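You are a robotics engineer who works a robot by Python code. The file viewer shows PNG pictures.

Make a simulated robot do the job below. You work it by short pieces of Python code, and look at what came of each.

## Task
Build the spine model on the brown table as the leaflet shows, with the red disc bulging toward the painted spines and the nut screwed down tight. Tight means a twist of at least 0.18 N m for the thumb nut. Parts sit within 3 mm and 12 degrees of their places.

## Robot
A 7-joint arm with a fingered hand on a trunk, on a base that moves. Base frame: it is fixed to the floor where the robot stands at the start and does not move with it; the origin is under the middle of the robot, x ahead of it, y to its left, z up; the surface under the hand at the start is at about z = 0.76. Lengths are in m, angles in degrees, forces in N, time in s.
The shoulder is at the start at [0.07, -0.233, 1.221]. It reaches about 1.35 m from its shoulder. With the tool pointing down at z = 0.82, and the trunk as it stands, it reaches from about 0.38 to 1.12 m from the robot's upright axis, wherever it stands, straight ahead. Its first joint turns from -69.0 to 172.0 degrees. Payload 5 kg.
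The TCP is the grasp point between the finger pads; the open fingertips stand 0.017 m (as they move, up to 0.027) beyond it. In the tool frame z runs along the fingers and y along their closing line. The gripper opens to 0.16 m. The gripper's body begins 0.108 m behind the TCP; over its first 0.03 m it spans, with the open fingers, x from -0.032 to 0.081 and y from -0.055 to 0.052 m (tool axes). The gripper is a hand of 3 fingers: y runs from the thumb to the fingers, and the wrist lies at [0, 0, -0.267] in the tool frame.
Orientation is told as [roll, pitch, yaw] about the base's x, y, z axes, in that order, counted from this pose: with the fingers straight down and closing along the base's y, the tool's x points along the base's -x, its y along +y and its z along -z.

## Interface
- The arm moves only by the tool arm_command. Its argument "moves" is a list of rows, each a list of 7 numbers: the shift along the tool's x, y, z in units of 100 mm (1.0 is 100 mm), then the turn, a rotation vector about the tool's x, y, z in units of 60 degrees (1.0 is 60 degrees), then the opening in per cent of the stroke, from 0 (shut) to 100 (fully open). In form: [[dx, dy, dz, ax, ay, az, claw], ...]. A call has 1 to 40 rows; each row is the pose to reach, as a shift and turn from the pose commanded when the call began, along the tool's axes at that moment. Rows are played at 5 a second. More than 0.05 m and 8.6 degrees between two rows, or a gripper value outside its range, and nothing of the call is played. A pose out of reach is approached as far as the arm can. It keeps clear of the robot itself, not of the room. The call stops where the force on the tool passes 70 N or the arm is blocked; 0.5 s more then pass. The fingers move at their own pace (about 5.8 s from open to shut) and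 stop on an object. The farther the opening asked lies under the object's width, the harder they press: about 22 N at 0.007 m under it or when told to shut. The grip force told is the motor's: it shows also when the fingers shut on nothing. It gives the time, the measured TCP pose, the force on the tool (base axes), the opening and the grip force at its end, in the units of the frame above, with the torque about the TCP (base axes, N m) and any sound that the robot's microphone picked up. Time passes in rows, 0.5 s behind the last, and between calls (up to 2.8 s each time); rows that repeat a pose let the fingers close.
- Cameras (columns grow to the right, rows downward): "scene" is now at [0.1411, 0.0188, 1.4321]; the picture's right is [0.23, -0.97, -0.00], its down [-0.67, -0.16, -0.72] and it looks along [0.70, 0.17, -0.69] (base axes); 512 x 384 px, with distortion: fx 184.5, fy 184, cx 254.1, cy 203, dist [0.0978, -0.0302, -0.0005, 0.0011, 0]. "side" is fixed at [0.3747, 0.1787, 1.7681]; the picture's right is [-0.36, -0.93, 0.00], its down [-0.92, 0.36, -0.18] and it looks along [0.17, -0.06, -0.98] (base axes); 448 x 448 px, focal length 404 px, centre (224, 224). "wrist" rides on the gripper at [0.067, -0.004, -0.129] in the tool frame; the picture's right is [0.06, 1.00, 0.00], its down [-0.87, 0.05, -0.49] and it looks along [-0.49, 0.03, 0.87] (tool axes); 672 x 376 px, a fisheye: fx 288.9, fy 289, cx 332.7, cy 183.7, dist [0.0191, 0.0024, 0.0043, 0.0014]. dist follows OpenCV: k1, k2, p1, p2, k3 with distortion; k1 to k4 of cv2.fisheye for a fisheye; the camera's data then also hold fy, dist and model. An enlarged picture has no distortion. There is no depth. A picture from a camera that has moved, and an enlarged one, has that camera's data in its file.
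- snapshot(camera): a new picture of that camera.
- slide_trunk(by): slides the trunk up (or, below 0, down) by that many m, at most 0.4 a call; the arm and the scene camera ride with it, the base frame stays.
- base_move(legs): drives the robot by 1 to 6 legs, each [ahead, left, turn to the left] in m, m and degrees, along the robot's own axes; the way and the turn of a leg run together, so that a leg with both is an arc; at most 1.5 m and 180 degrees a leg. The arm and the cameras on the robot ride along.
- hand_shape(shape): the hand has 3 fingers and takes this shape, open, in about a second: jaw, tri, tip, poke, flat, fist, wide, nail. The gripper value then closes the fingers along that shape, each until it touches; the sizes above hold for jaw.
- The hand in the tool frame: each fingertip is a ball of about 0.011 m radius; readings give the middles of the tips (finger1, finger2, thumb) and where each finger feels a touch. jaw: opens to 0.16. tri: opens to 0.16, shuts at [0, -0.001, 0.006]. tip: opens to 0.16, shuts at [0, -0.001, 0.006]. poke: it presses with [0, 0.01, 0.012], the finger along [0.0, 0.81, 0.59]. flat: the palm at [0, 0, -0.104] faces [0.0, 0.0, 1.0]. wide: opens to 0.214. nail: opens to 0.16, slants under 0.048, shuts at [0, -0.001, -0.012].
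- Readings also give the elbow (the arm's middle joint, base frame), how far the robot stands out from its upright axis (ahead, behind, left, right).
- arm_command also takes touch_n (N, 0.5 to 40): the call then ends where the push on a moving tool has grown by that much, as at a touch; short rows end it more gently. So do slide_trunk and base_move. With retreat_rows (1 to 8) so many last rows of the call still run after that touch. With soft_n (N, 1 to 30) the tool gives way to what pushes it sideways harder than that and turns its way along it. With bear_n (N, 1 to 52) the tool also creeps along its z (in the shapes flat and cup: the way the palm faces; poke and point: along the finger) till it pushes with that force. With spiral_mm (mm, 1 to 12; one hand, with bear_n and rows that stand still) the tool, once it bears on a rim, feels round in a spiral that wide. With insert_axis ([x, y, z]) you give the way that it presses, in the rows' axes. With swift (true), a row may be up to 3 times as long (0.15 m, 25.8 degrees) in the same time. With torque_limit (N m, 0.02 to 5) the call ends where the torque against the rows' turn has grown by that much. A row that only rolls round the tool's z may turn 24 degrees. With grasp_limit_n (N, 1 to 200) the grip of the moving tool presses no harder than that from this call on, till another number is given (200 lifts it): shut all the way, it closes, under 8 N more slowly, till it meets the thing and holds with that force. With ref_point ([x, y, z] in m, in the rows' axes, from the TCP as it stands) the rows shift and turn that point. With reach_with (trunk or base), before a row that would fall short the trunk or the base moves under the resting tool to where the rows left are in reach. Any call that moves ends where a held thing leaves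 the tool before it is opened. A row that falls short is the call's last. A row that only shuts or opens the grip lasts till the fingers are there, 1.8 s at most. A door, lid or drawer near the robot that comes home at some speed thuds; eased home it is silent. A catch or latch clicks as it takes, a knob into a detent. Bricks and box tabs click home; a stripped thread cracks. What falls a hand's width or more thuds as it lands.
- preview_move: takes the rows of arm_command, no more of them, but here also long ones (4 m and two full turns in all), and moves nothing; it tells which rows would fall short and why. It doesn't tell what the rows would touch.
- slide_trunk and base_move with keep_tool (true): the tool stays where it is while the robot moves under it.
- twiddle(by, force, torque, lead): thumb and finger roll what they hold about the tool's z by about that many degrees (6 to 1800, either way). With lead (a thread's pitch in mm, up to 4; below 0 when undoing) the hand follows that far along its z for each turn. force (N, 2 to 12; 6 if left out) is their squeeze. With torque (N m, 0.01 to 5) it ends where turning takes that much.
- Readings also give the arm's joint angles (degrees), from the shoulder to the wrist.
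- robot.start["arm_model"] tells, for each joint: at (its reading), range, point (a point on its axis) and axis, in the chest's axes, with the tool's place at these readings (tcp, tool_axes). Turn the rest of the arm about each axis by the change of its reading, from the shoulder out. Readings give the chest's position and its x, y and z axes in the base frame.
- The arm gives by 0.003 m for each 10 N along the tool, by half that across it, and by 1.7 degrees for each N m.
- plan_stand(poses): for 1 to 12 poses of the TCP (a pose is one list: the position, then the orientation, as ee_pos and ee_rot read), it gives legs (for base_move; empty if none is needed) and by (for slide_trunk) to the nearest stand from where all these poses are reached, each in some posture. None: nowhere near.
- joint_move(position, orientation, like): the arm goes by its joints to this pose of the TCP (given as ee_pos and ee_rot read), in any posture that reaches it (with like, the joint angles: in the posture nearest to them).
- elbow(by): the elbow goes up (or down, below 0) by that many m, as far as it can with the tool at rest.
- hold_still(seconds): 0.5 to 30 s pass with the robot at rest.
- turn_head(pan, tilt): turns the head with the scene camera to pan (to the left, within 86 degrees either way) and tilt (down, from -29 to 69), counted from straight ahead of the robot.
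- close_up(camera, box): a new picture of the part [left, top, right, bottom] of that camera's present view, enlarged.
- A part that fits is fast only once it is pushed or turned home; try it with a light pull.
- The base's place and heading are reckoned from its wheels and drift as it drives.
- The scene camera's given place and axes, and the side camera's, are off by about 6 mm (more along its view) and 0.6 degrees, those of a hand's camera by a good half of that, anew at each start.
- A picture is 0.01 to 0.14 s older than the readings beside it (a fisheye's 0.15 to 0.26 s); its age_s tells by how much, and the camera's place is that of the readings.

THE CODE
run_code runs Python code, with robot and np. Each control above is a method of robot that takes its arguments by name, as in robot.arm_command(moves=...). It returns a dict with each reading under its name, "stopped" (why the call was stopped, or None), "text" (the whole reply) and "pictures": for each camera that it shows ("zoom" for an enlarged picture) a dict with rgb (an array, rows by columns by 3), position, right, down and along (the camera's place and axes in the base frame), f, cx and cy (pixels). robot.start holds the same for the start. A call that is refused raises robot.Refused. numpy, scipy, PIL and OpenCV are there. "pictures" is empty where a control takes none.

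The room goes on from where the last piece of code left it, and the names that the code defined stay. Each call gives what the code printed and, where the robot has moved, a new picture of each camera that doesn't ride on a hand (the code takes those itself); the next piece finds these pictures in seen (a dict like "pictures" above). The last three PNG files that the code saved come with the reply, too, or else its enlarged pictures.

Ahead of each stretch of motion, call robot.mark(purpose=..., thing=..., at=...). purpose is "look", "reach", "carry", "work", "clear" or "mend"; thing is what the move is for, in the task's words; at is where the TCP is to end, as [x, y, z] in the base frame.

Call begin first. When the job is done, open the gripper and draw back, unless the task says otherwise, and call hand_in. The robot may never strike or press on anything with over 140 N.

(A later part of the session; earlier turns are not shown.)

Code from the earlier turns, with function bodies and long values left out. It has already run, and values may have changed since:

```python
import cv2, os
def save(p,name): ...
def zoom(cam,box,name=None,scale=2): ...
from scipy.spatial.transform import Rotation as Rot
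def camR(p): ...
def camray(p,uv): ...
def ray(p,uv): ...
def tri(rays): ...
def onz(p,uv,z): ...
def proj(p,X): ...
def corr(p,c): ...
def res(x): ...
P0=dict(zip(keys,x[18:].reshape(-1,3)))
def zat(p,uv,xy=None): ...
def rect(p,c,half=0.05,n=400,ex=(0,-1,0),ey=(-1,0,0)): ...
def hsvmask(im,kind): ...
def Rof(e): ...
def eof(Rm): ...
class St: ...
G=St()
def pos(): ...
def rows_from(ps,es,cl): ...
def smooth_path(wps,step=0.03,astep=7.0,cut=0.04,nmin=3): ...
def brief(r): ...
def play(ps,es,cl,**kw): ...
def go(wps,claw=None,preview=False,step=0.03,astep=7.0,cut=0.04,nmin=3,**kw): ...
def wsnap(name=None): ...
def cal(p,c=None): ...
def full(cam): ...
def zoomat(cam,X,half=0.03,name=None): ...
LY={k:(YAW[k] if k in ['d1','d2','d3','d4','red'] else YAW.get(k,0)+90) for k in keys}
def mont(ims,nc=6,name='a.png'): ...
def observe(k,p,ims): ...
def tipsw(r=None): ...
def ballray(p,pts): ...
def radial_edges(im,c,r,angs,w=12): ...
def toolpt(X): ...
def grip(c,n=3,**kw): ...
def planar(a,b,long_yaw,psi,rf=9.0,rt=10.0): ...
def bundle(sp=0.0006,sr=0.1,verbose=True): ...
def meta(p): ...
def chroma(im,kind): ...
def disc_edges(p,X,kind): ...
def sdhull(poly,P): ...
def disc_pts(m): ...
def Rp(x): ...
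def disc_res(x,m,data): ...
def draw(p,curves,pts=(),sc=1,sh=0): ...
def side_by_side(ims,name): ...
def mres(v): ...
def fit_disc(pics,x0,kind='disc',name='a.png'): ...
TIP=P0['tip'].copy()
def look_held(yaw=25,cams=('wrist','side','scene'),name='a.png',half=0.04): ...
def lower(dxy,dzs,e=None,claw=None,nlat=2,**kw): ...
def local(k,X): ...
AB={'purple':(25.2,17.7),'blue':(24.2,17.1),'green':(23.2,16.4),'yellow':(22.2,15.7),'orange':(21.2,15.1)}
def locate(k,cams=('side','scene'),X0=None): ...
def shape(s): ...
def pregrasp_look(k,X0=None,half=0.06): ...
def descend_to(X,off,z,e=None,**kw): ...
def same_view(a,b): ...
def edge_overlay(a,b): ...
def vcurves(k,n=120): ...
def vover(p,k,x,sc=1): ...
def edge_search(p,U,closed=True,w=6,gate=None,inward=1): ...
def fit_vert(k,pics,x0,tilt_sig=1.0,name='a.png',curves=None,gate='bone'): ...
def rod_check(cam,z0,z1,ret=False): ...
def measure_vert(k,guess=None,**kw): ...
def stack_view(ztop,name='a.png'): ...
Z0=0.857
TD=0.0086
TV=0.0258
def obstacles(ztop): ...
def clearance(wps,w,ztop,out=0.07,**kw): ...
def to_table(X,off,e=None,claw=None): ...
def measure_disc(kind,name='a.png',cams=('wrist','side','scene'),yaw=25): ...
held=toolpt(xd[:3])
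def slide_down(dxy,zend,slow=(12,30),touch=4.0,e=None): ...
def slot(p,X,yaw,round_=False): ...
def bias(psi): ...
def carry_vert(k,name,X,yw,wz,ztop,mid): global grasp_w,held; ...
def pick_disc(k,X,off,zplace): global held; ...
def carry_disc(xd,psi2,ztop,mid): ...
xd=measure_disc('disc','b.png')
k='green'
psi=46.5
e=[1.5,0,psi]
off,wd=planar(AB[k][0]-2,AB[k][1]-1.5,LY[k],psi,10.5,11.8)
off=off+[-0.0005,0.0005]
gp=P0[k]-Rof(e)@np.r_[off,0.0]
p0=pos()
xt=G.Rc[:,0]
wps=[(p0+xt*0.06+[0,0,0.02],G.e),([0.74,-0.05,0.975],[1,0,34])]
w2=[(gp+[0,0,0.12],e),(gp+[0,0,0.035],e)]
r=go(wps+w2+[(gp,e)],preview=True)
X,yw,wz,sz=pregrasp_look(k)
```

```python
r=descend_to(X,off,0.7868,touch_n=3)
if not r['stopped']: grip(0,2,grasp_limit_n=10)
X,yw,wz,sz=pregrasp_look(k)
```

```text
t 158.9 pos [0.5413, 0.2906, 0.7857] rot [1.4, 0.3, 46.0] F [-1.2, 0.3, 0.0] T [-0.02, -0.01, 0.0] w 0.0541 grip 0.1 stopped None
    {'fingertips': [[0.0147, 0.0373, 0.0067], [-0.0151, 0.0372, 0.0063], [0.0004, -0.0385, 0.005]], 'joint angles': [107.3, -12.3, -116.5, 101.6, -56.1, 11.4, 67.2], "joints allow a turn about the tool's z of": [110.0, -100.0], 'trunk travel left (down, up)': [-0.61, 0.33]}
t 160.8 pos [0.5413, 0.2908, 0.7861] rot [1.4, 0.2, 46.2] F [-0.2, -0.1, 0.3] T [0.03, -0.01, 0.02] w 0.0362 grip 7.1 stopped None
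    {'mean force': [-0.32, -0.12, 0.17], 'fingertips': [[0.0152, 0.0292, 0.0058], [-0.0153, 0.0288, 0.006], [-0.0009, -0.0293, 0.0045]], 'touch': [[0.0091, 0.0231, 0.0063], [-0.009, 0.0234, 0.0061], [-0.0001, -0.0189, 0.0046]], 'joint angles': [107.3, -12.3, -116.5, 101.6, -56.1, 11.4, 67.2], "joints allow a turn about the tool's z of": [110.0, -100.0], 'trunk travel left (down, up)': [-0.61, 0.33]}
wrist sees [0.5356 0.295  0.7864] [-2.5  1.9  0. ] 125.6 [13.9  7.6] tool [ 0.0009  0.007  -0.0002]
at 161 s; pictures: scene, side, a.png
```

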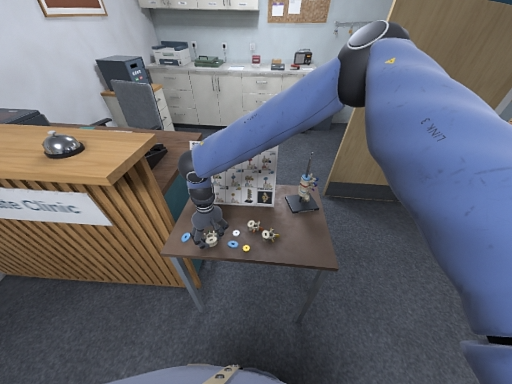

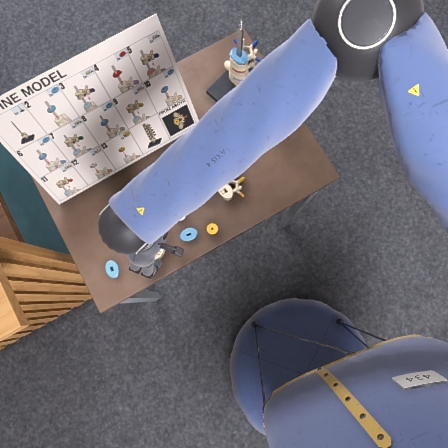

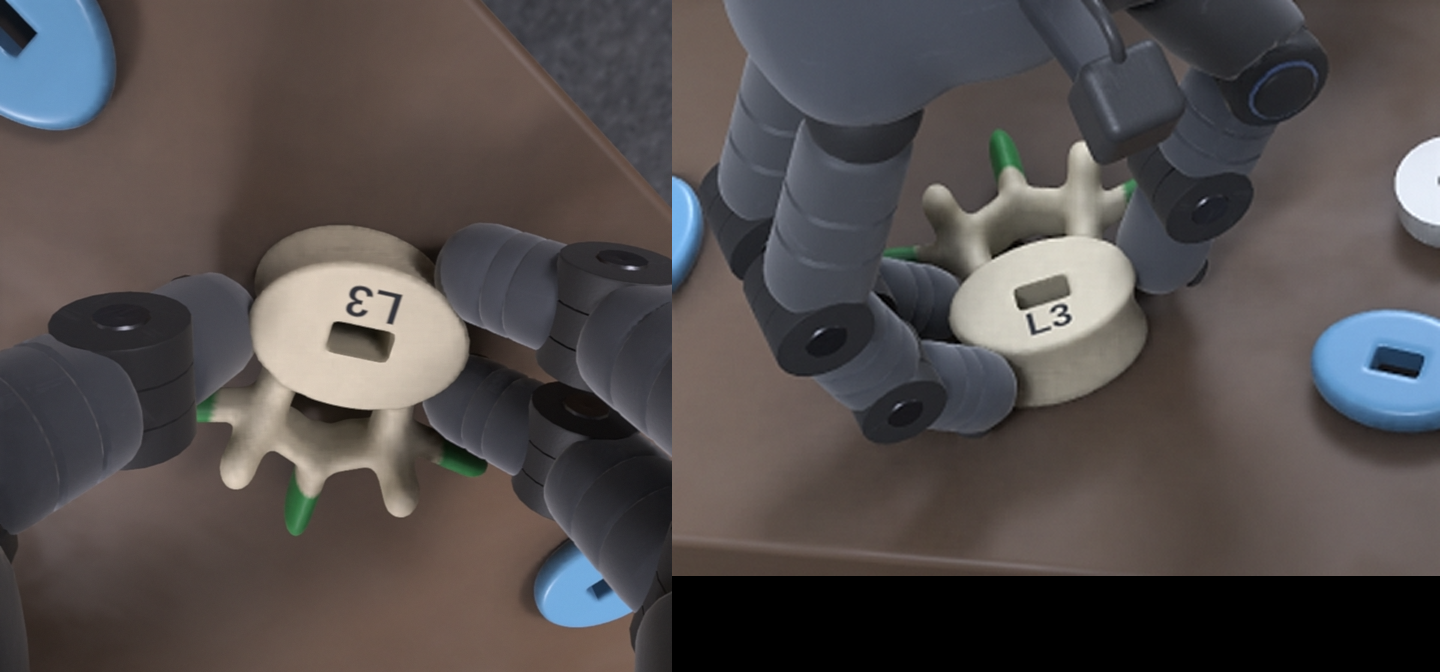

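```python
xv=carry_vert(k,'green vertebra L3',X,yw,wz,Z0+3*TD+2*TV,(0.76,0.05))
```

```text
-54.13913648559806
t 166.8 pos [0.8606, -0.0554, 1.09] rot [1.7, 0.0, -54.3] F [0.3, 0.3, -0.8] T [0.05, 0.05, -0.02] w 0.0368 grip 10.0 stopped None
    {'fingertips': [[0.0151, 0.0283, 0.0061], [-0.0147, 0.0291, 0.006], [-0.0009, -0.0293, 0.0045]], 'touch': [[0.0089, 0.0223, 0.0064], [-0.0101, 0.0232, 0.0061], [-0.0002, -0.0199, 0.0048]], 'joint angles': [124.8, 16.2, -121.0, 84.7, -71.6, 33.7, 119.8], "joints allow a turn about the tool's z of": [50.0, -300.0], 'trunk travel left (down, up)': [-0.61, 0.33]}
top - tip (mm) [-4.75 -1.02 36.42] tilt [-0.04 -0.36] yaw 25.07 wrist shift [ 2.42 -0.51  0.53]
rod side [0.1 0. ] mean 0.05 along [0.42 0.91]
rod scene [ 0.   -0.07] mean -0.03 along [0.09 1.  ]
at 167 s; pictures: scene, side, a.png, b.png
```

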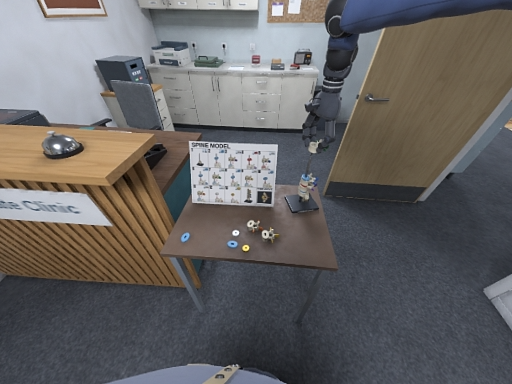

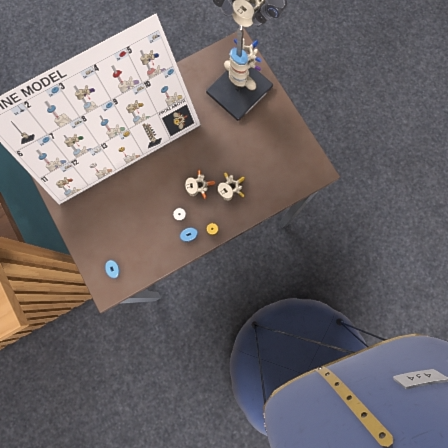

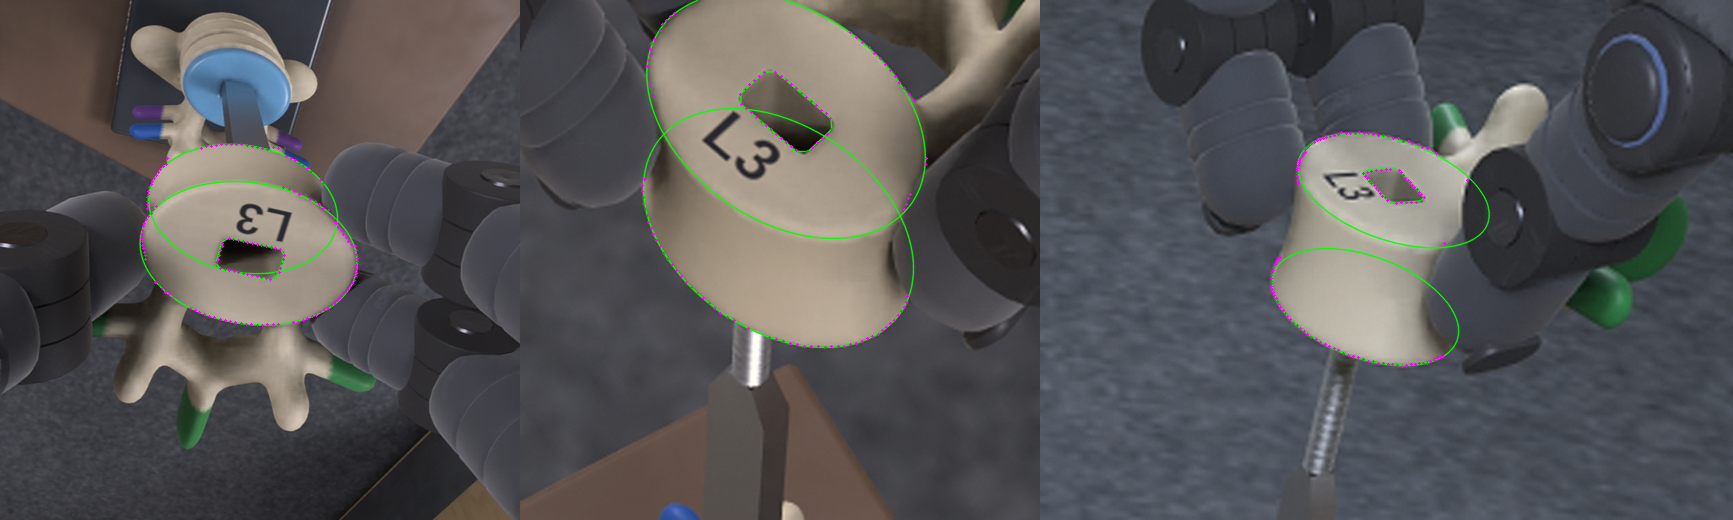

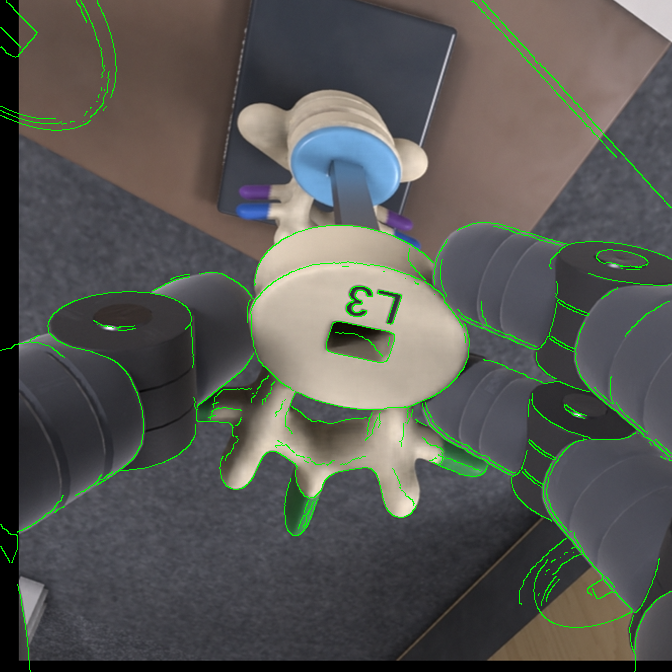

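```python
NAR=np.array([np.cos(np.radians(115)),np.sin(np.radians(115))]); LON=np.array([np.cos(np.radians(25)),np.sin(np.radians(25))])
def thread_vert(k,xv):
    d=(xv[:3]-TIP)*1000
    if np.linalg.norm(d[:2])>2.0:
        g=d[2]-TV*1000-4.5
        lower(-d[:2],[g*0.3,g*0.6,g*0.85,g],G.e+[0,0,(25-xv[5])*0.8]); xv=measure_vert(k); d=(xv[:3]-TIP)*1000
        if abs(d[:2]@NAR)>1.8: return xv
    g=d[2]-TV*1000; dz=list(np.linspace(0,g,max(3,int(np.ceil(g/2.8)))+1)[1:])+[g+s for s in (2,4,7,11,15,19,23)]
    lower(-d[:2]*0.85,dz,G.e+[0,0,(25-xv[5])*0.8],touch_n=3.0)
    return measure_vert(k)
xv=thread_vert(k,xv)
```

```text
t 168.0 pos [0.8652, -0.0555, 1.0831] rot [1.7, 0.0, -54.3] F [-0.4, 0.3, -0.1] T [-0.01, -0.01, 0.0] w 0.0363 grip 7.5 stopped None
    {'fingertips': [[0.0151, 0.0283, 0.0061], [-0.0156, 0.0298, 0.0061], [-0.0009, -0.0293, 0.0045]], 'touch': [[0.0087, 0.0228, 0.0067], [-0.0093, 0.0234, 0.0058], [-0.0001, -0.0201, 0.0047]], 'joint angles': [124.1, 15.9, -121.1, 84.0, -71.4, 33.5, 119.5], "joints allow a turn about the tool's z of": [50.0, -300.0], 'trunk travel left (down, up)': [-0.61, 0.33]}
top - tip (mm) [-0.02 -0.21 29.46] tilt [ 0.49 -0.46] yaw 24.94 wrist shift [ 2.13 -0.94  0.83]
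t 170.4 pos [0.8663, -0.0536, 1.0569] rot [1.7, 0.0, -54.3] F [-0.2, 1.1, -0.2] T [-0.01, -0.01, -0.01] w 0.0363 grip 6.9 stopped None
    {'fingertips': [[0.0151, 0.0283, 0.0061], [-0.0156, 0.0298, 0.0061], [-0.0009, -0.0293, 0.0045]], 'touch': [[0.0087, 0.0218, 0.0062], [-0.0088, 0.024, 0.006], [-0.0002, -0.0198, 0.0049]], 'joint angles': [122.3, 16.4, -120.9, 84.9, -70.5, 31.5, 120.3], "joints allow a turn about the tool's z of": [50.0, -300.0], 'trunk travel left (down, up)': [-0.61, 0.33]}
top - tip (mm) [ 0.18 -0.53  3.36] tilt [ 0.36 -0.38] yaw 24.85 wrist shift [ 1.51 -0.93  1.02]
at 170 s; pictures: scene, side, a.png
```

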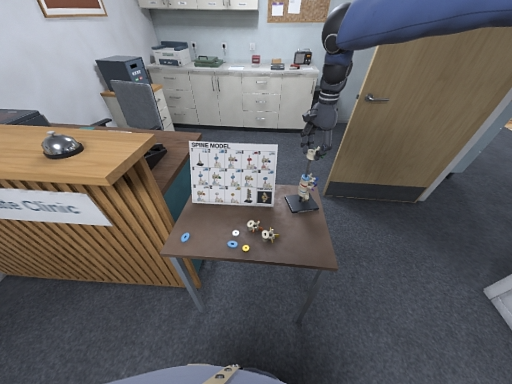

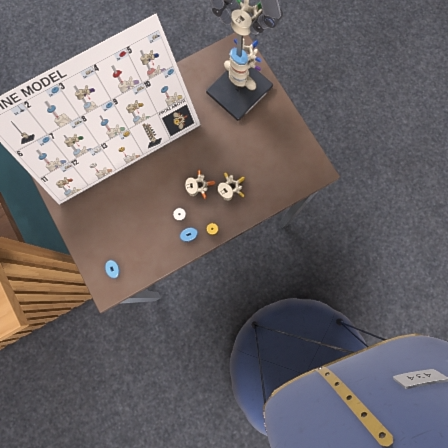

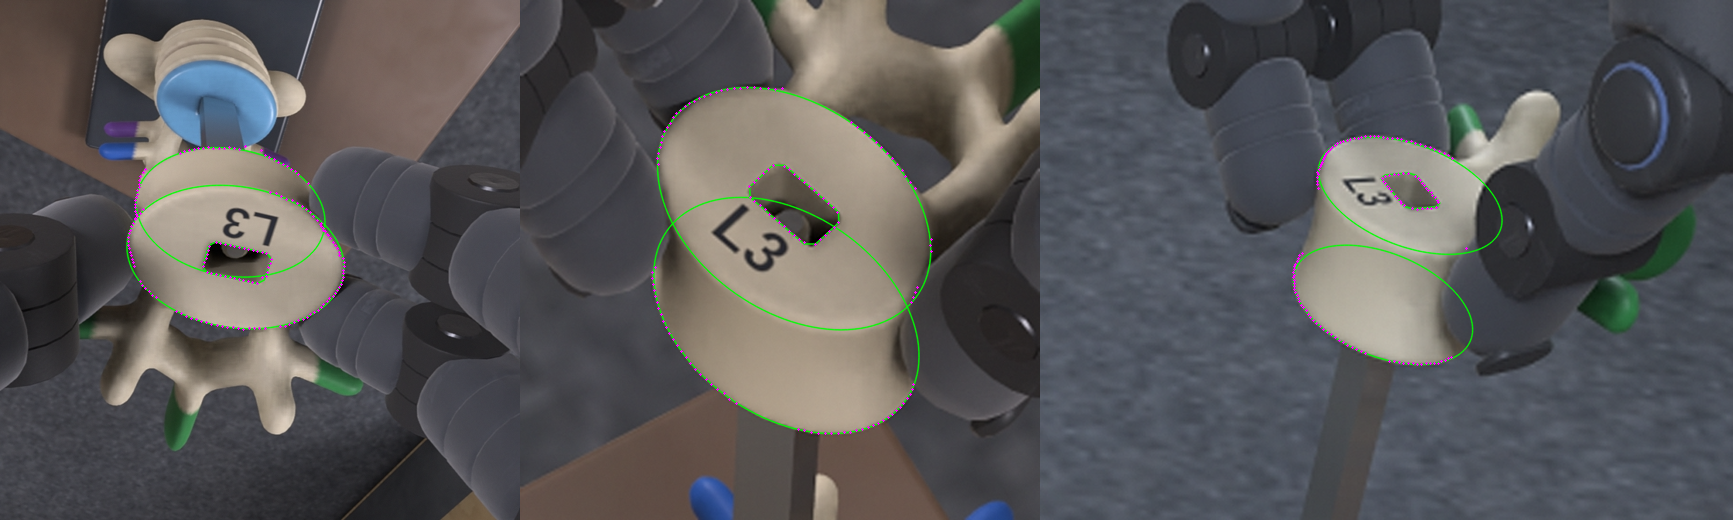

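```python
def slide_down(dxy,zend,slow=(12,30),touch=5.0,drift=(0.0,0.015),e=None):
    p0=pos(); D=(p0[2]-zend)*1000; dz=[]; s=0; e=G.e if e is None else np.array(e,float)
    while s<D-0.01:
        st=2 if D-s<5 else 3.5 if (slow[0]<=s<slow[1] or s<3 or D-s<12) else 5
        s=min(D,s+st); dz.append(s)
    fr=[min(1,(i+1)/2) for i in range(len(dz))]
    r=play([p0+np.r_[np.array(dxy)*f+np.array(drift)*z,-z]/1000 for f,z in zip(fr,dz)],[G.e+(e-G.e)*f for f in fr],G.claw,touch_n=touch,soft_n=1)
    if not r['stopped'] or 'measured one' not in r['stopped']: G.e=np.array(e); G.Rc=Rof(e)
    return r
zt_=Z0+3*TD+3*TV
r=slide_down([-0.2,0.6],pos()[2]-(xv[2]-zt_),slow=(3,20))
xv=measure_vert(k,name='b.png'); print(xv[2]-zt_)
if xv[2]-zt_<0.004:
    robot.mark(purpose='clear',thing='green vertebra L3',at=[0.76,0.07,0.975])
    grip(38,2)
    stack_view(zt_)
o,ims=locate('d4'); o,ims=locate('d3')
```

```text
t 175.3 pos [0.865, -0.0533, 0.9596] rot [1.7, 0.0, -54.3] F [-0.1, -1.3, -0.4] T [0.01, -0.02, 0.0] w 0.037 grip 10.1 stopped None
    {'fingertips': [[0.0151, 0.0283, 0.0061], [-0.0156, 0.0298, 0.0061], [0.0001, -0.0294, 0.0041]], 'touch': [[0.0089, 0.0223, 0.0056], [-0.0099, 0.0246, 0.0063], [0.0005, -0.0185, 0.0051]], 'joint angles': [115.5, 17.3, -120.5, 86.7, -67.4, 24.3, 122.5], "joints allow a turn about the tool's z of": [50.0, -300.0], 'trunk travel left (down, up)': [-0.61, 0.33]}
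top - tip (mm) [ -0.18   0.76 -92.9 ] tilt [-0.77 -0.11] yaw 25.02 wrist shift [ 0.63 -0.76  0.83]
0.0010343879984576754
t 176.9 pos [0.865, -0.0533, 0.9594] rot [1.7, 0.0, -54.3] F [0.7, -1.0, -0.6] T [0.0, 0.02, -0.02] w 0.0604 grip 0.1 stopped None
    {'mean force': [-0.29, 0.05, 0.39], 'fingertips': [[0.0145, 0.0417, 0.0061], [-0.015, 0.0413, 0.0059], [0.0002, -0.0424, 0.0054]], 'joint angles': [115.5, 17.3, -120.5, 86.7, -67.4, 24.2, 122.5], "joints allow a turn about the tool's z of": [50.0, -300.0], 'trunk travel left (down, up)': [-0.61, 0.33]}
d4 side (array([0.5369, 0.4132, 0.7692]), array([ 0., -0.]), np.float64(3.7), array([13.5,  7.7]))
d4 scene (array([0.5369, 0.4131, 0.7692]), array([ 0. , -0.1]), np.float64(4.0), array([13.7,  7.6]))
d3 side (array([0.5494, 0.2064, 0.7691]), array([-0.1, -0. ]), np.float64(-90.1), array([13.6,  7.5]))
d3 scene (array([0.5495, 0.2064, 0.7691]), array([-0. , -0.1]), np.float64(-89.2), array([13.7,  7.8]))
at 177 s; pictures: scene, side, b.png, a.png
```

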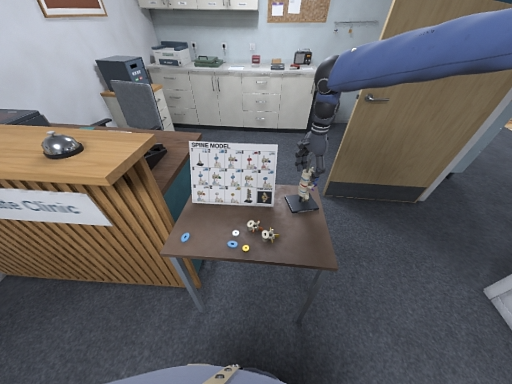

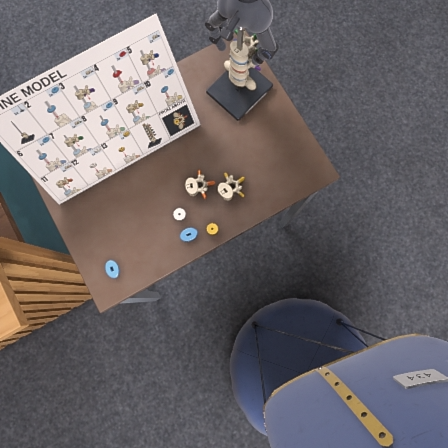

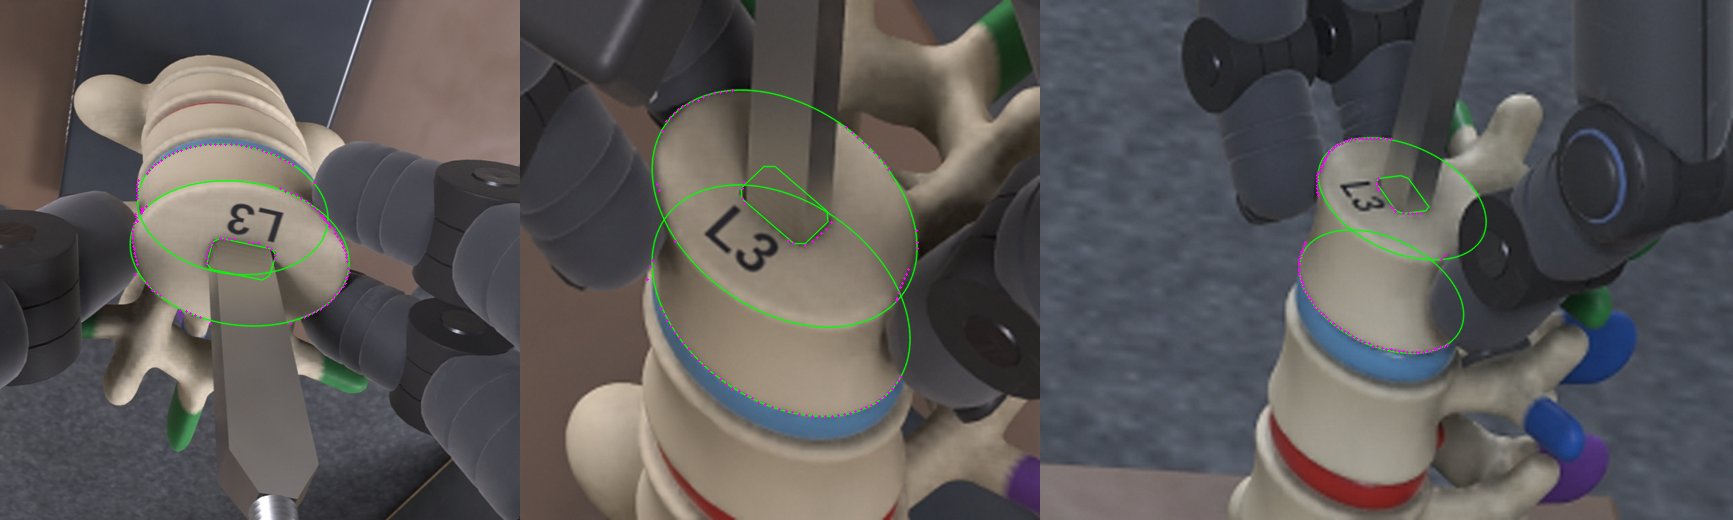

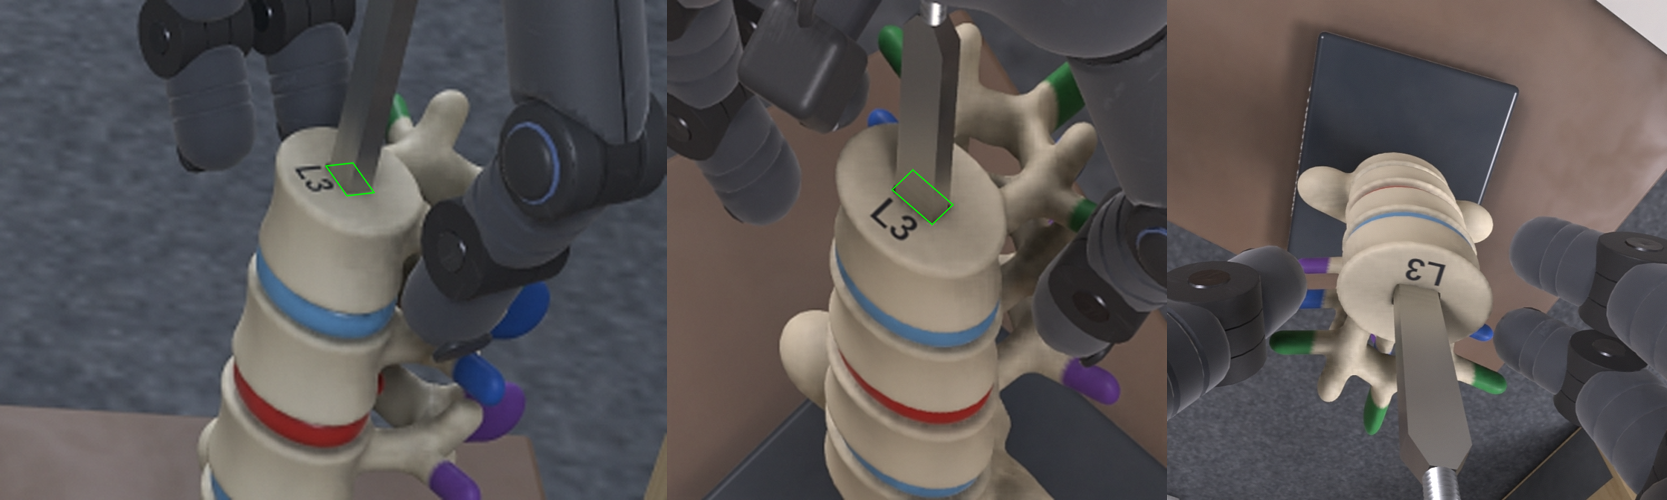

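```python
a=zoom('side',[0,220,130,350]); a['cam']='z'; b=zoom('scene',[80,120,220,290]); b['cam']='s'
side_by_side([cv2.resize(a['rgb'],None,fx=1.5,fy=1.5),cv2.resize(b['rgb'],None,fx=2,fy=2)],'a.png')
```

```text
at 177 s; pictures: a.png
```

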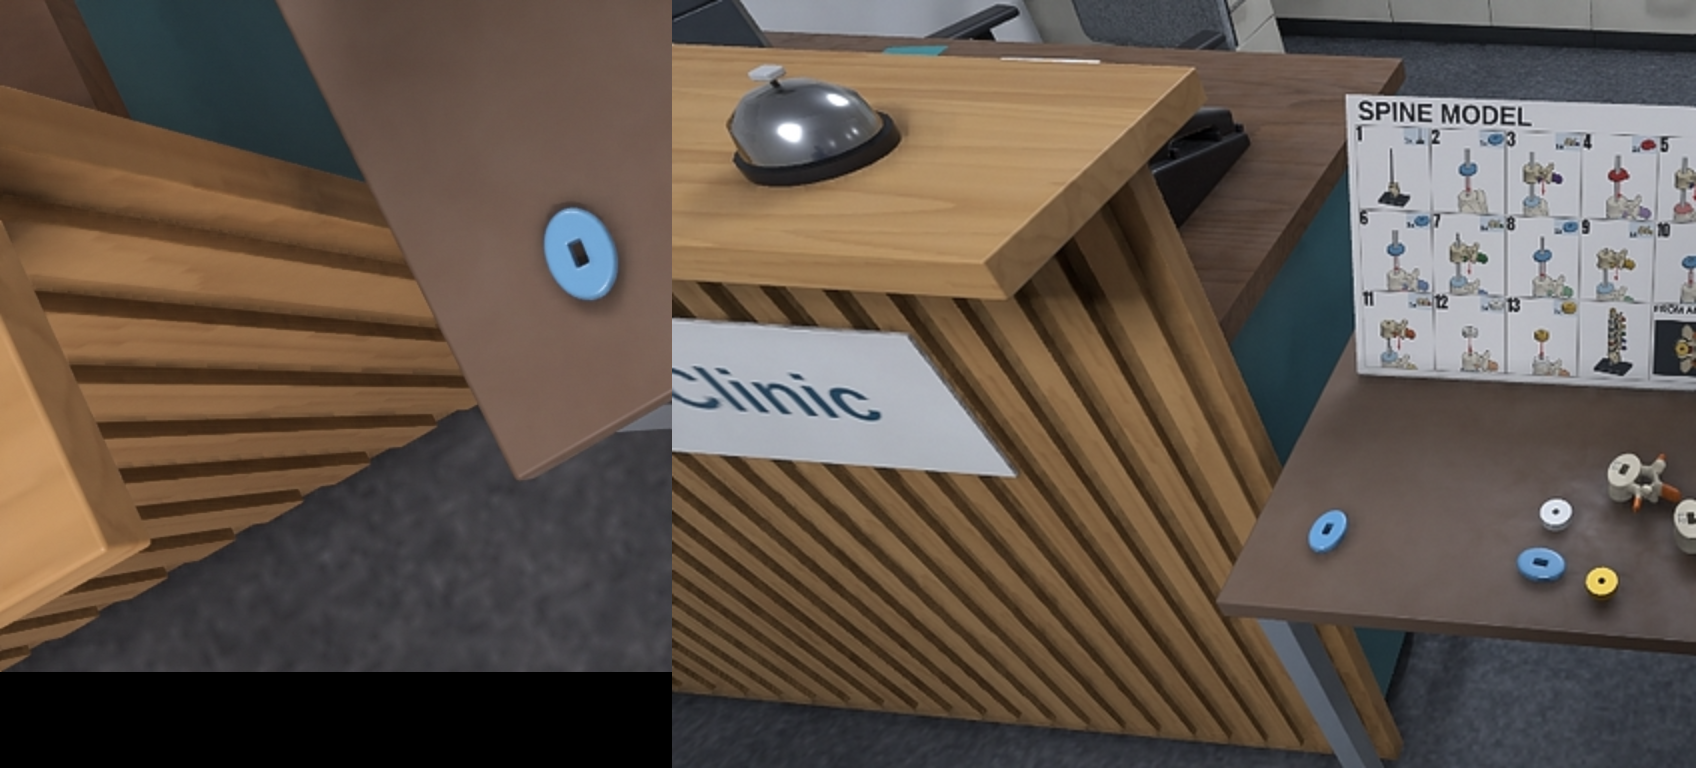

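```python
Xc,er=tri([ray(cal(a),(108/1.5,550/1.5)),ray(cal(b),((987-672)/2,263/2))]); print(Xc,er,onz(cal(b),((1193-672)/2,68/2),Xc[2]))
k='d4'; psi=4.0; e=[1.0,0,psi]
off,wd=planar(23,16.2,LY[k],psi,9.5,10.5); gp=P0[k]-Rof(e)@np.r_[off,0.0]; gp[2]=0.7597; print(off,wd,gp)
p0=pos(); xt=G.Rc[:,0]
wps=[(p0+xt*0.065+[0,0,0.025],G.e),([0.755,0.07,0.98],[1,0,-42])]
w2=[(gp+[0,-0.005,0.10],e),(gp+[0,0,0.030],e)]
clearance(wps,0.0604,zt_,out=0.055)
r=go(wps+w2+[(gp,e)],preview=True)
```

```text
[0.4458 0.487  1.1284] [0.83, 0.83] [0.7106 0.5301 1.1284]
[0.     0.0011] 0.027061754653060065 [0.537  0.4121 0.7597]
rod [ 13  20  30  50  74  99 117 125]
stack [  2   2  23  39  65  93 112 122]
leaf [66 53 45 49 50 59 70 75]
25 every row is in reach
fingertips at the last pose, as now bent (base frame): [[0.522, 0.454, 0.754], [0.551, 0.455, 0.754], [0.542, 0.372, 0.754]]
at 177 s; pictures: scene, side
```

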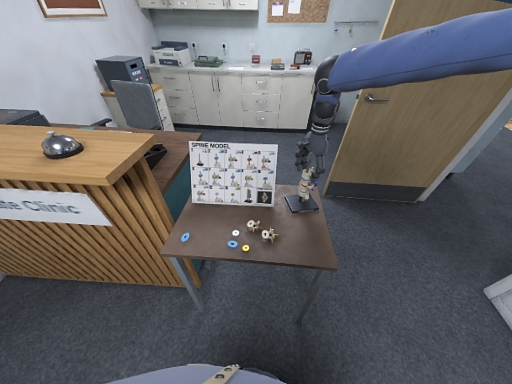

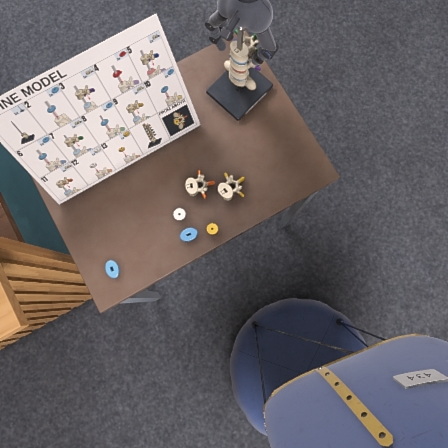

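```python
AM=robot.start['arm_model']
def fk(q,r):
    Ach=np.array(r['chest axes']).T; c=np.array(r['chest position']); Rm=np.eye(3); t=np.zeros(3); pts=[]
    for i in range(7):
        p=np.array(AM['point'][i]); pts.append(Rm@p+t)
        Ri=Rot.from_rotvec(np.array(AM['axis'][i])*np.radians(q[i]-AM['at'][i])).as_matrix(); t=t+Rm@(p-Ri@p); Rm=Rm@Ri
    pts.append(Rm@np.array(AM['tcp'])+t)
    return np.array(pts)@Ach.T+c
J=fk([110.1,-11.6,-114.6,102.5,-56.8,13.9,67.8],G.last); print(J[3:])
sd=cal(full('side')); print(proj(sd,J[4]),[onz(sd,uv,J[4][2]) for uv in [(93,232),(93,220),(105,247)]])
```

```text
[[ 0.5878 -0.0885  1.3916]
 [ 0.525   0.2769  1.1821]
 [ 0.5441  0.2876  1.0904]
 [ 0.543   0.2884  1.0354]
 [ 0.5392  0.2917  0.8238]]
[[124.9873 224.7549]] [array([0.5317, 0.3245, 1.1821]), array([0.5489, 0.319 , 1.1821]), array([0.5041, 0.3149, 1.1821])]
at 177 s; pictures: none, as the robot has not moved
```

```python
wps=[(p0+[0,0,0.035],G.e),(p0+xt*0.065+[0,0,0.04],G.e),([0.755,0.07,0.985],[1,0,-42])]
clearance(wps,0.064,zt_,out=0.055,step=0.025)
go(wps,46,step=0.025)
robot.mark(purpose='reach',thing='blue disc',at=[float(v) for v in gp])
shape('nail')
go(w2,24.5,nmin=22,cut=0.06)
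X,yw,wz,sz=pregrasp_look(k,half=0.05)
```

```text
rod [ 17  26  26  29  45  66  85 106 120 127]
stack [  3   6  17  25  36  53  75  98 115 123]
leaf [72 72 61 53 53 54 54 64 72 76]
t 179.4 pos [0.7543, 0.0703, 0.9841] rot [1.0, -0.2, -42.2] F [0.0, 0.6, 0.0] T [0.02, 0.0, 0.0] w 0.0728 grip 0.0 stopped None
    {'fingertips': [[0.0147, 0.0467, 0.006], [-0.0152, 0.047, 0.005], [0.0, -0.0478, 0.005]], 'joint angles': [117.9, 11.3, -114.4, 97.2, -67.7, 23.8, 127.2], "joints allow a turn about the tool's z of": [50.0, -310.0], 'trunk travel left (down, up)': [-0.61, 0.33]}
t 180.3 pos [0.7543, 0.0702, 0.9841] rot [1.0, -0.1, -42.3] F [-0.8, -0.4, -0.4] T [-0.01, 0.03, 0.02] w 0.1591 grip 0.1 stopped None
    {'fingertips': [[0.015, 0.0878, 0.007], [-0.0157, 0.0881, 0.0069], [-0.0003, -0.0909, 0.0042]], 'joint angles': [117.9, 11.4, -114.4, 97.2, -67.7, 23.9, 127.2], 'trunk travel left (down, up)': [-0.61, 0.33]}
t 185.6 pos [0.5415, 0.4125, 0.7904] rot [0.9, 0.1, 3.7] F [0.4, 0.5, 0.5] T [-0.03, -0.03, 0.03] w 0.0393 grip 0.1 stopped None
    {'fingertips': [[0.0152, 0.0297, -0.0128], [-0.0147, 0.0306, -0.0116], [0.0004, -0.0322, -0.0128]], 'joint angles': [101.3, -21.8, -109.8, 85.7, -66.0, 11.8, 104.7], "joints allow a turn about the tool's z of": [70.0, -10.0], 'trunk travel left (down, up)': [-0.61, 0.33]}
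wrist sees [0.5378 0.4115 0.7692] [ 0.9 -1.7  0. ] 3.6 [13.4  7.8] tool [ 0.0037 -0.0011  0.0212]
at 186 s; pictures: scene, side, a.png
```

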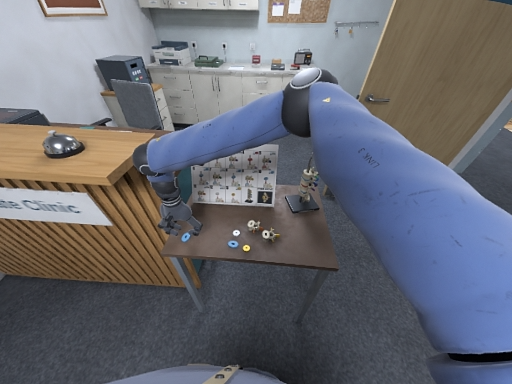

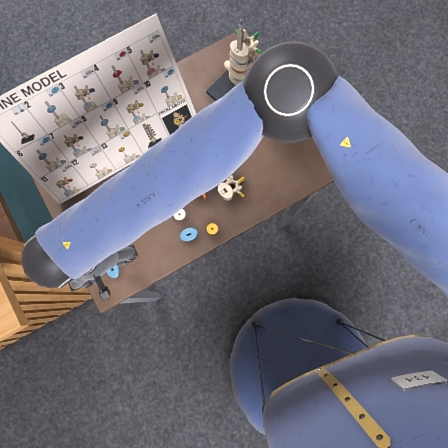

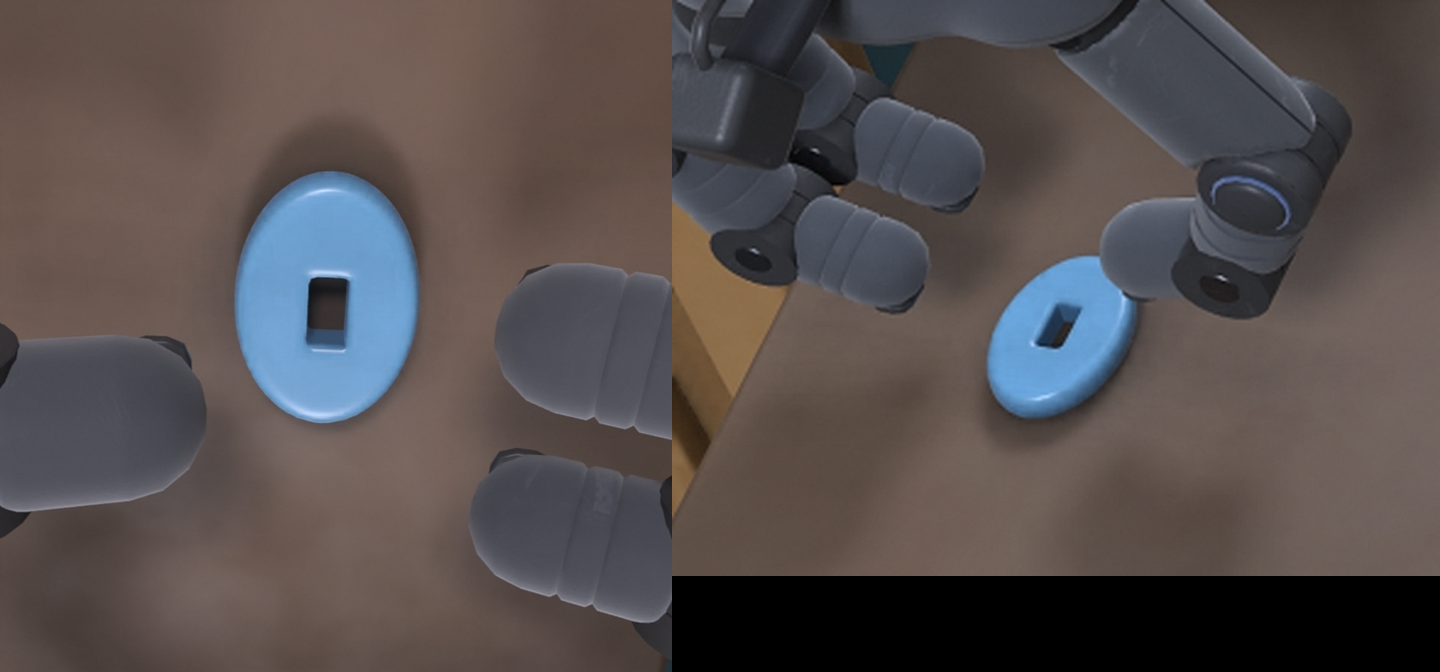

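```python
def pick_disc(k,X,off,zplace,e=None):
    global held
    r=to_table(X,off,e)
    assert pos()[2]<0.7635
    grip(0,3,grasp_limit_n=5,bear_n=3.5)
    robot.mark(purpose='carry',thing='blue disc',at=[0.867,-0.05,zplace])
    p0=pos(); play([p0+[0,0,d] for d in (0.004,0.012,0.020,0.028)],[G.e]*4,0)
    wz=zoomat('wrist',pos()+[0,0,0.005],0.04)
    xd=fit_disc([wz],np.r_[pos()+G.Rc@np.r_[off,-0.0105],0,0,LY[k]],'disc')
    X2=onz(cal(wz),proj(cal(wz),xd[:3])[0],pos()[2]+0.0103); held=toolpt(X2); print(toolpt(xd[:3]),held); return xd
xd=pick_disc(k,X,off,0.973,e=np.array([0.5,0,4.0]))
```

```text
t 188.2 pos [0.5362, 0.412, 0.7581] rot [0.3, 0.1, 3.7] F [0.6, -0.5, 1.3] T [-0.01, -0.03, -0.03] w 0.0393 grip 0.1 stopped stopped in row 10: the force on the tool changed by as much as was asked; the commanded pose now lies on the row's line, as far along as the tool got
    {'fingertips': [[0.0152, 0.0297, -0.0128], [-0.0147, 0.0306, -0.0116], [0.0004, -0.0322, -0.0128]], 'touch': [[0.0131, 0.0239, -0.0007], None, None], 'joint angles': [96.8, -21.9, -109.2, 84.3, -68.6, 8.2, 103.1], "joints allow a turn about the tool's z of": [70.0, -10.0], 'trunk travel left (down, up)': [-0.609, 0.331], 'stopped in row 10': "the force on the tool changed by as much as was asked; the commanded pose now lies on the row's line, as far along as the tool got"}
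t 190.2 pos [0.5353, 0.4111, 0.7589] rot [0.3, 0.1, 3.7] F [0.2, 0.5, 3.0] T [-0.01, -0.02, 0.0] w 0.0246 grip 4.8 stopped None
    {'mean force': [0.06, -0.06, 3.69], 'fingertips': [[0.0145, 0.0211, -0.0118], [-0.0146, 0.0217, -0.0124], [0.0002, -0.0266, -0.0144]], 'touch': [[0.0131, 0.0147, -0.0086], [-0.0134, 0.0152, -0.0074], [-0.001, -0.0178, -0.0093]], 'joint angles': [96.8, -21.9, -109.3, 84.3, -68.6, 8.2, 103.1], "joints allow a turn about the tool's z of": [70.0, -10.0], 'trunk travel left (down, up)': [-0.609, 0.331]}
t 191.5 pos [0.5359, 0.4099, 0.7853] rot [0.3, 0.1, 3.7] F [-0.1, 0.0, -0.1] T [-0.02, 0.02, 0.01] w 0.024 grip 5.1 stopped None
    {'fingertips': [[0.0145, 0.0211, -0.0118], [-0.0146, 0.0217, -0.0124], [-0.0006, -0.0264, -0.0134]], 'touch': [[0.0114, 0.0134, -0.0117], [-0.0126, 0.0141, -0.0094], [-0.0006, -0.0157, -0.0101]], 'joint angles': [98.4, -21.2, -107.2, 85.4, -70.1, 9.2, 103.4], "joints allow a turn about the tool's z of": [70.0, -30.0], 'trunk travel left (down, up)': [-0.609, 0.331]}
part [ 0.5367  0.4113  0.7954  4.986  -1.1878  2.78    0.      0.    ] med res 1.41
[-0.0009  0.0014 -0.0101] [-0.0008  0.0014 -0.0103]
at 191 s; pictures: scene, side, a.png
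```

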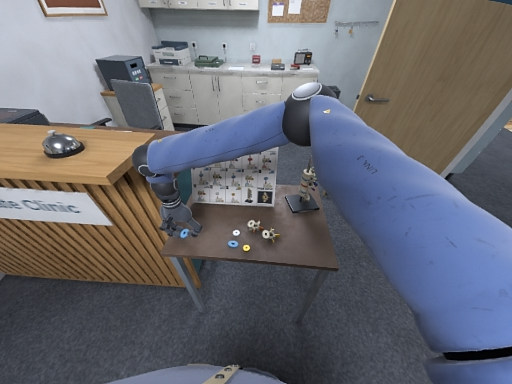

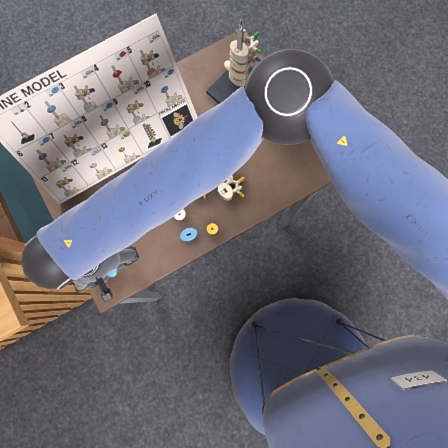

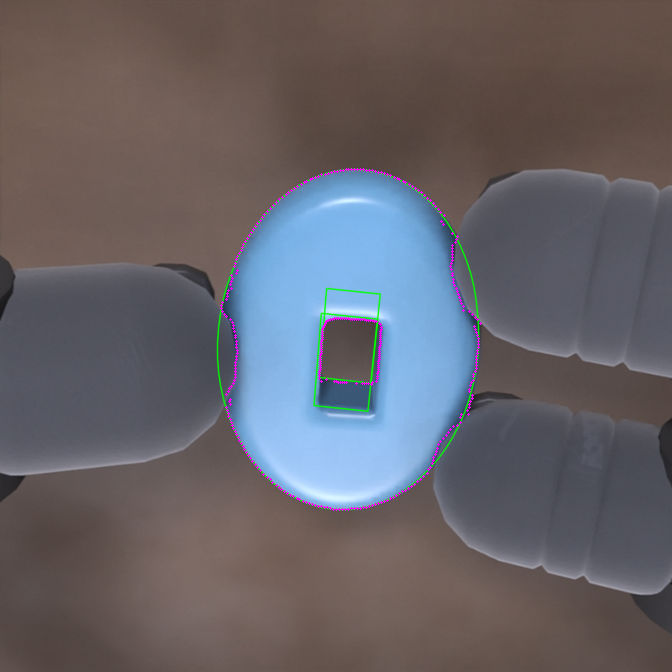

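```python
xd=carry_disc(xd,G.e[2]+25-3.3,zt_,(0.76,0.06))
```

```text
t 197.8 pos [0.8641, -0.0511, 1.0646] rot [0.5, 0.2, 25.3] F [0.1, 0.7, -0.5] T [-0.03, -0.02, 0.01] w 0.0239 grip 5.0 stopped None
    {'fingertips': [[0.0145, 0.0211, -0.0118], [-0.0146, 0.0217, -0.0124], [-0.0006, -0.0264, -0.0134]], 'touch': [[0.012, 0.0131, -0.0115], [-0.0124, 0.0137, -0.0109], [-0.0012, -0.0164, -0.01]], 'joint angles': [124.1, 14.1, -124.2, 83.4, -69.2, 35.7, 40.6], "joints allow a turn about the tool's z of": [130.0, -220.0], 'trunk travel left (down, up)': [-0.609, 0.331]}
top - tip (mm) [-1.51  0.13 20.03] tilt [1.31 1.2 ] yaw 25.25 wrist shift [ 0.25 -1.41  0.43]
rod side [0. 0.] mean 0.0 along [0.42 0.91]
rod scene [ 0.   -0.07] mean -0.03 along [0.09 1.  ]
at 198 s; pictures: scene, side, a.png
```

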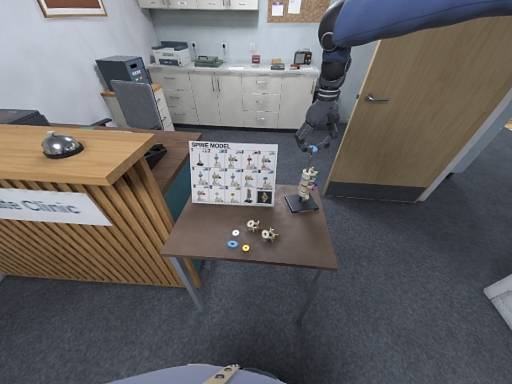

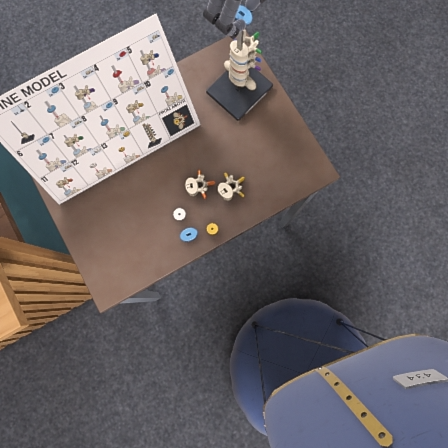

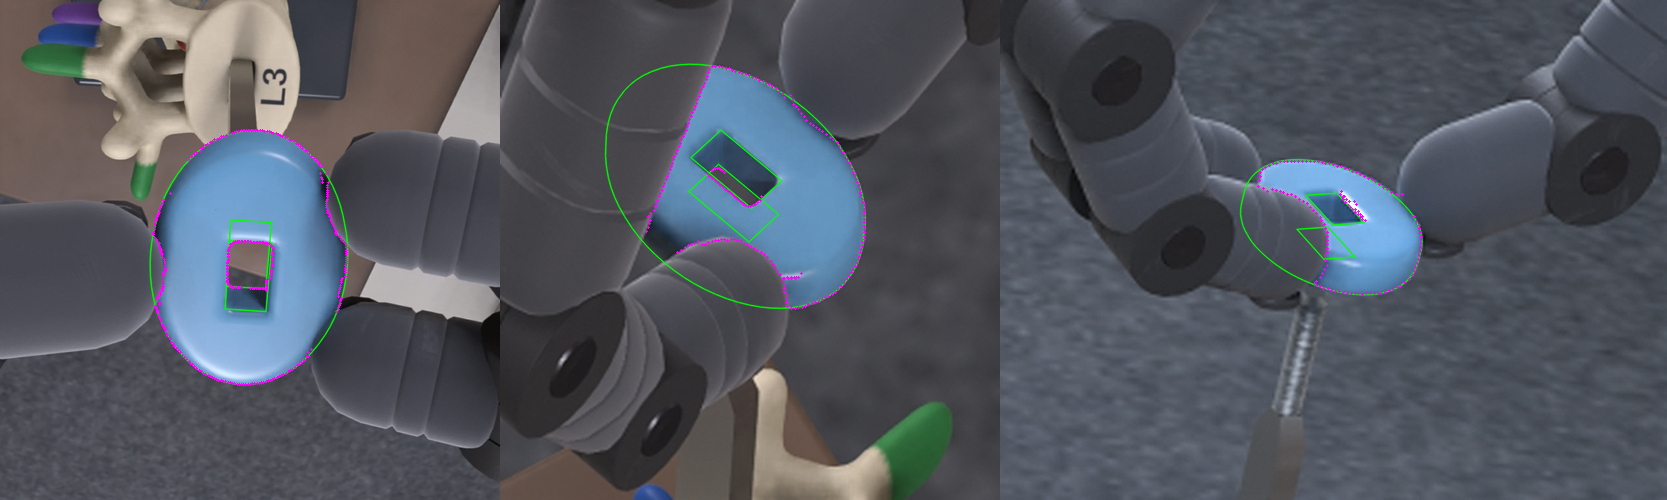

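```python
r=lower([1.5,0.05],[3,6,9,11,13,15,18,21,24],touch_n=2.5)
xd=measure_disc('disc'); zoomat('wrist',xd[:3],0.02,'b.png');
```

```text
t 200.0 pos [0.8657, -0.0501, 1.0399] rot [0.5, 0.2, 25.2] F [0.2, -0.4, 0.0] T [0.01, -0.02, 0.02] w 0.0239 grip 5.1 stopped None
    {'fingertips': [[0.0145, 0.0211, -0.0118], [-0.0146, 0.0217, -0.0124], [-0.0006, -0.0264, -0.0134]], 'touch': [[0.0134, 0.0133, -0.0109], [-0.0119, 0.014, -0.0102], [-0.0006, -0.0165, -0.0105]], 'joint angles': [122.5, 14.4, -124.0, 83.9, -68.4, 33.9, 41.3], "joints allow a turn about the tool's z of": [130.0, -220.0], 'trunk travel left (down, up)': [-0.609, 0.331]}
top - tip (mm) [ 0.25 -2.02 -2.34] tilt [17.45  7.85] yaw 19.42 wrist shift [-0.09 -0.16 -0.8 ]
at 200 s; pictures: scene, side, a.png, b.png
```

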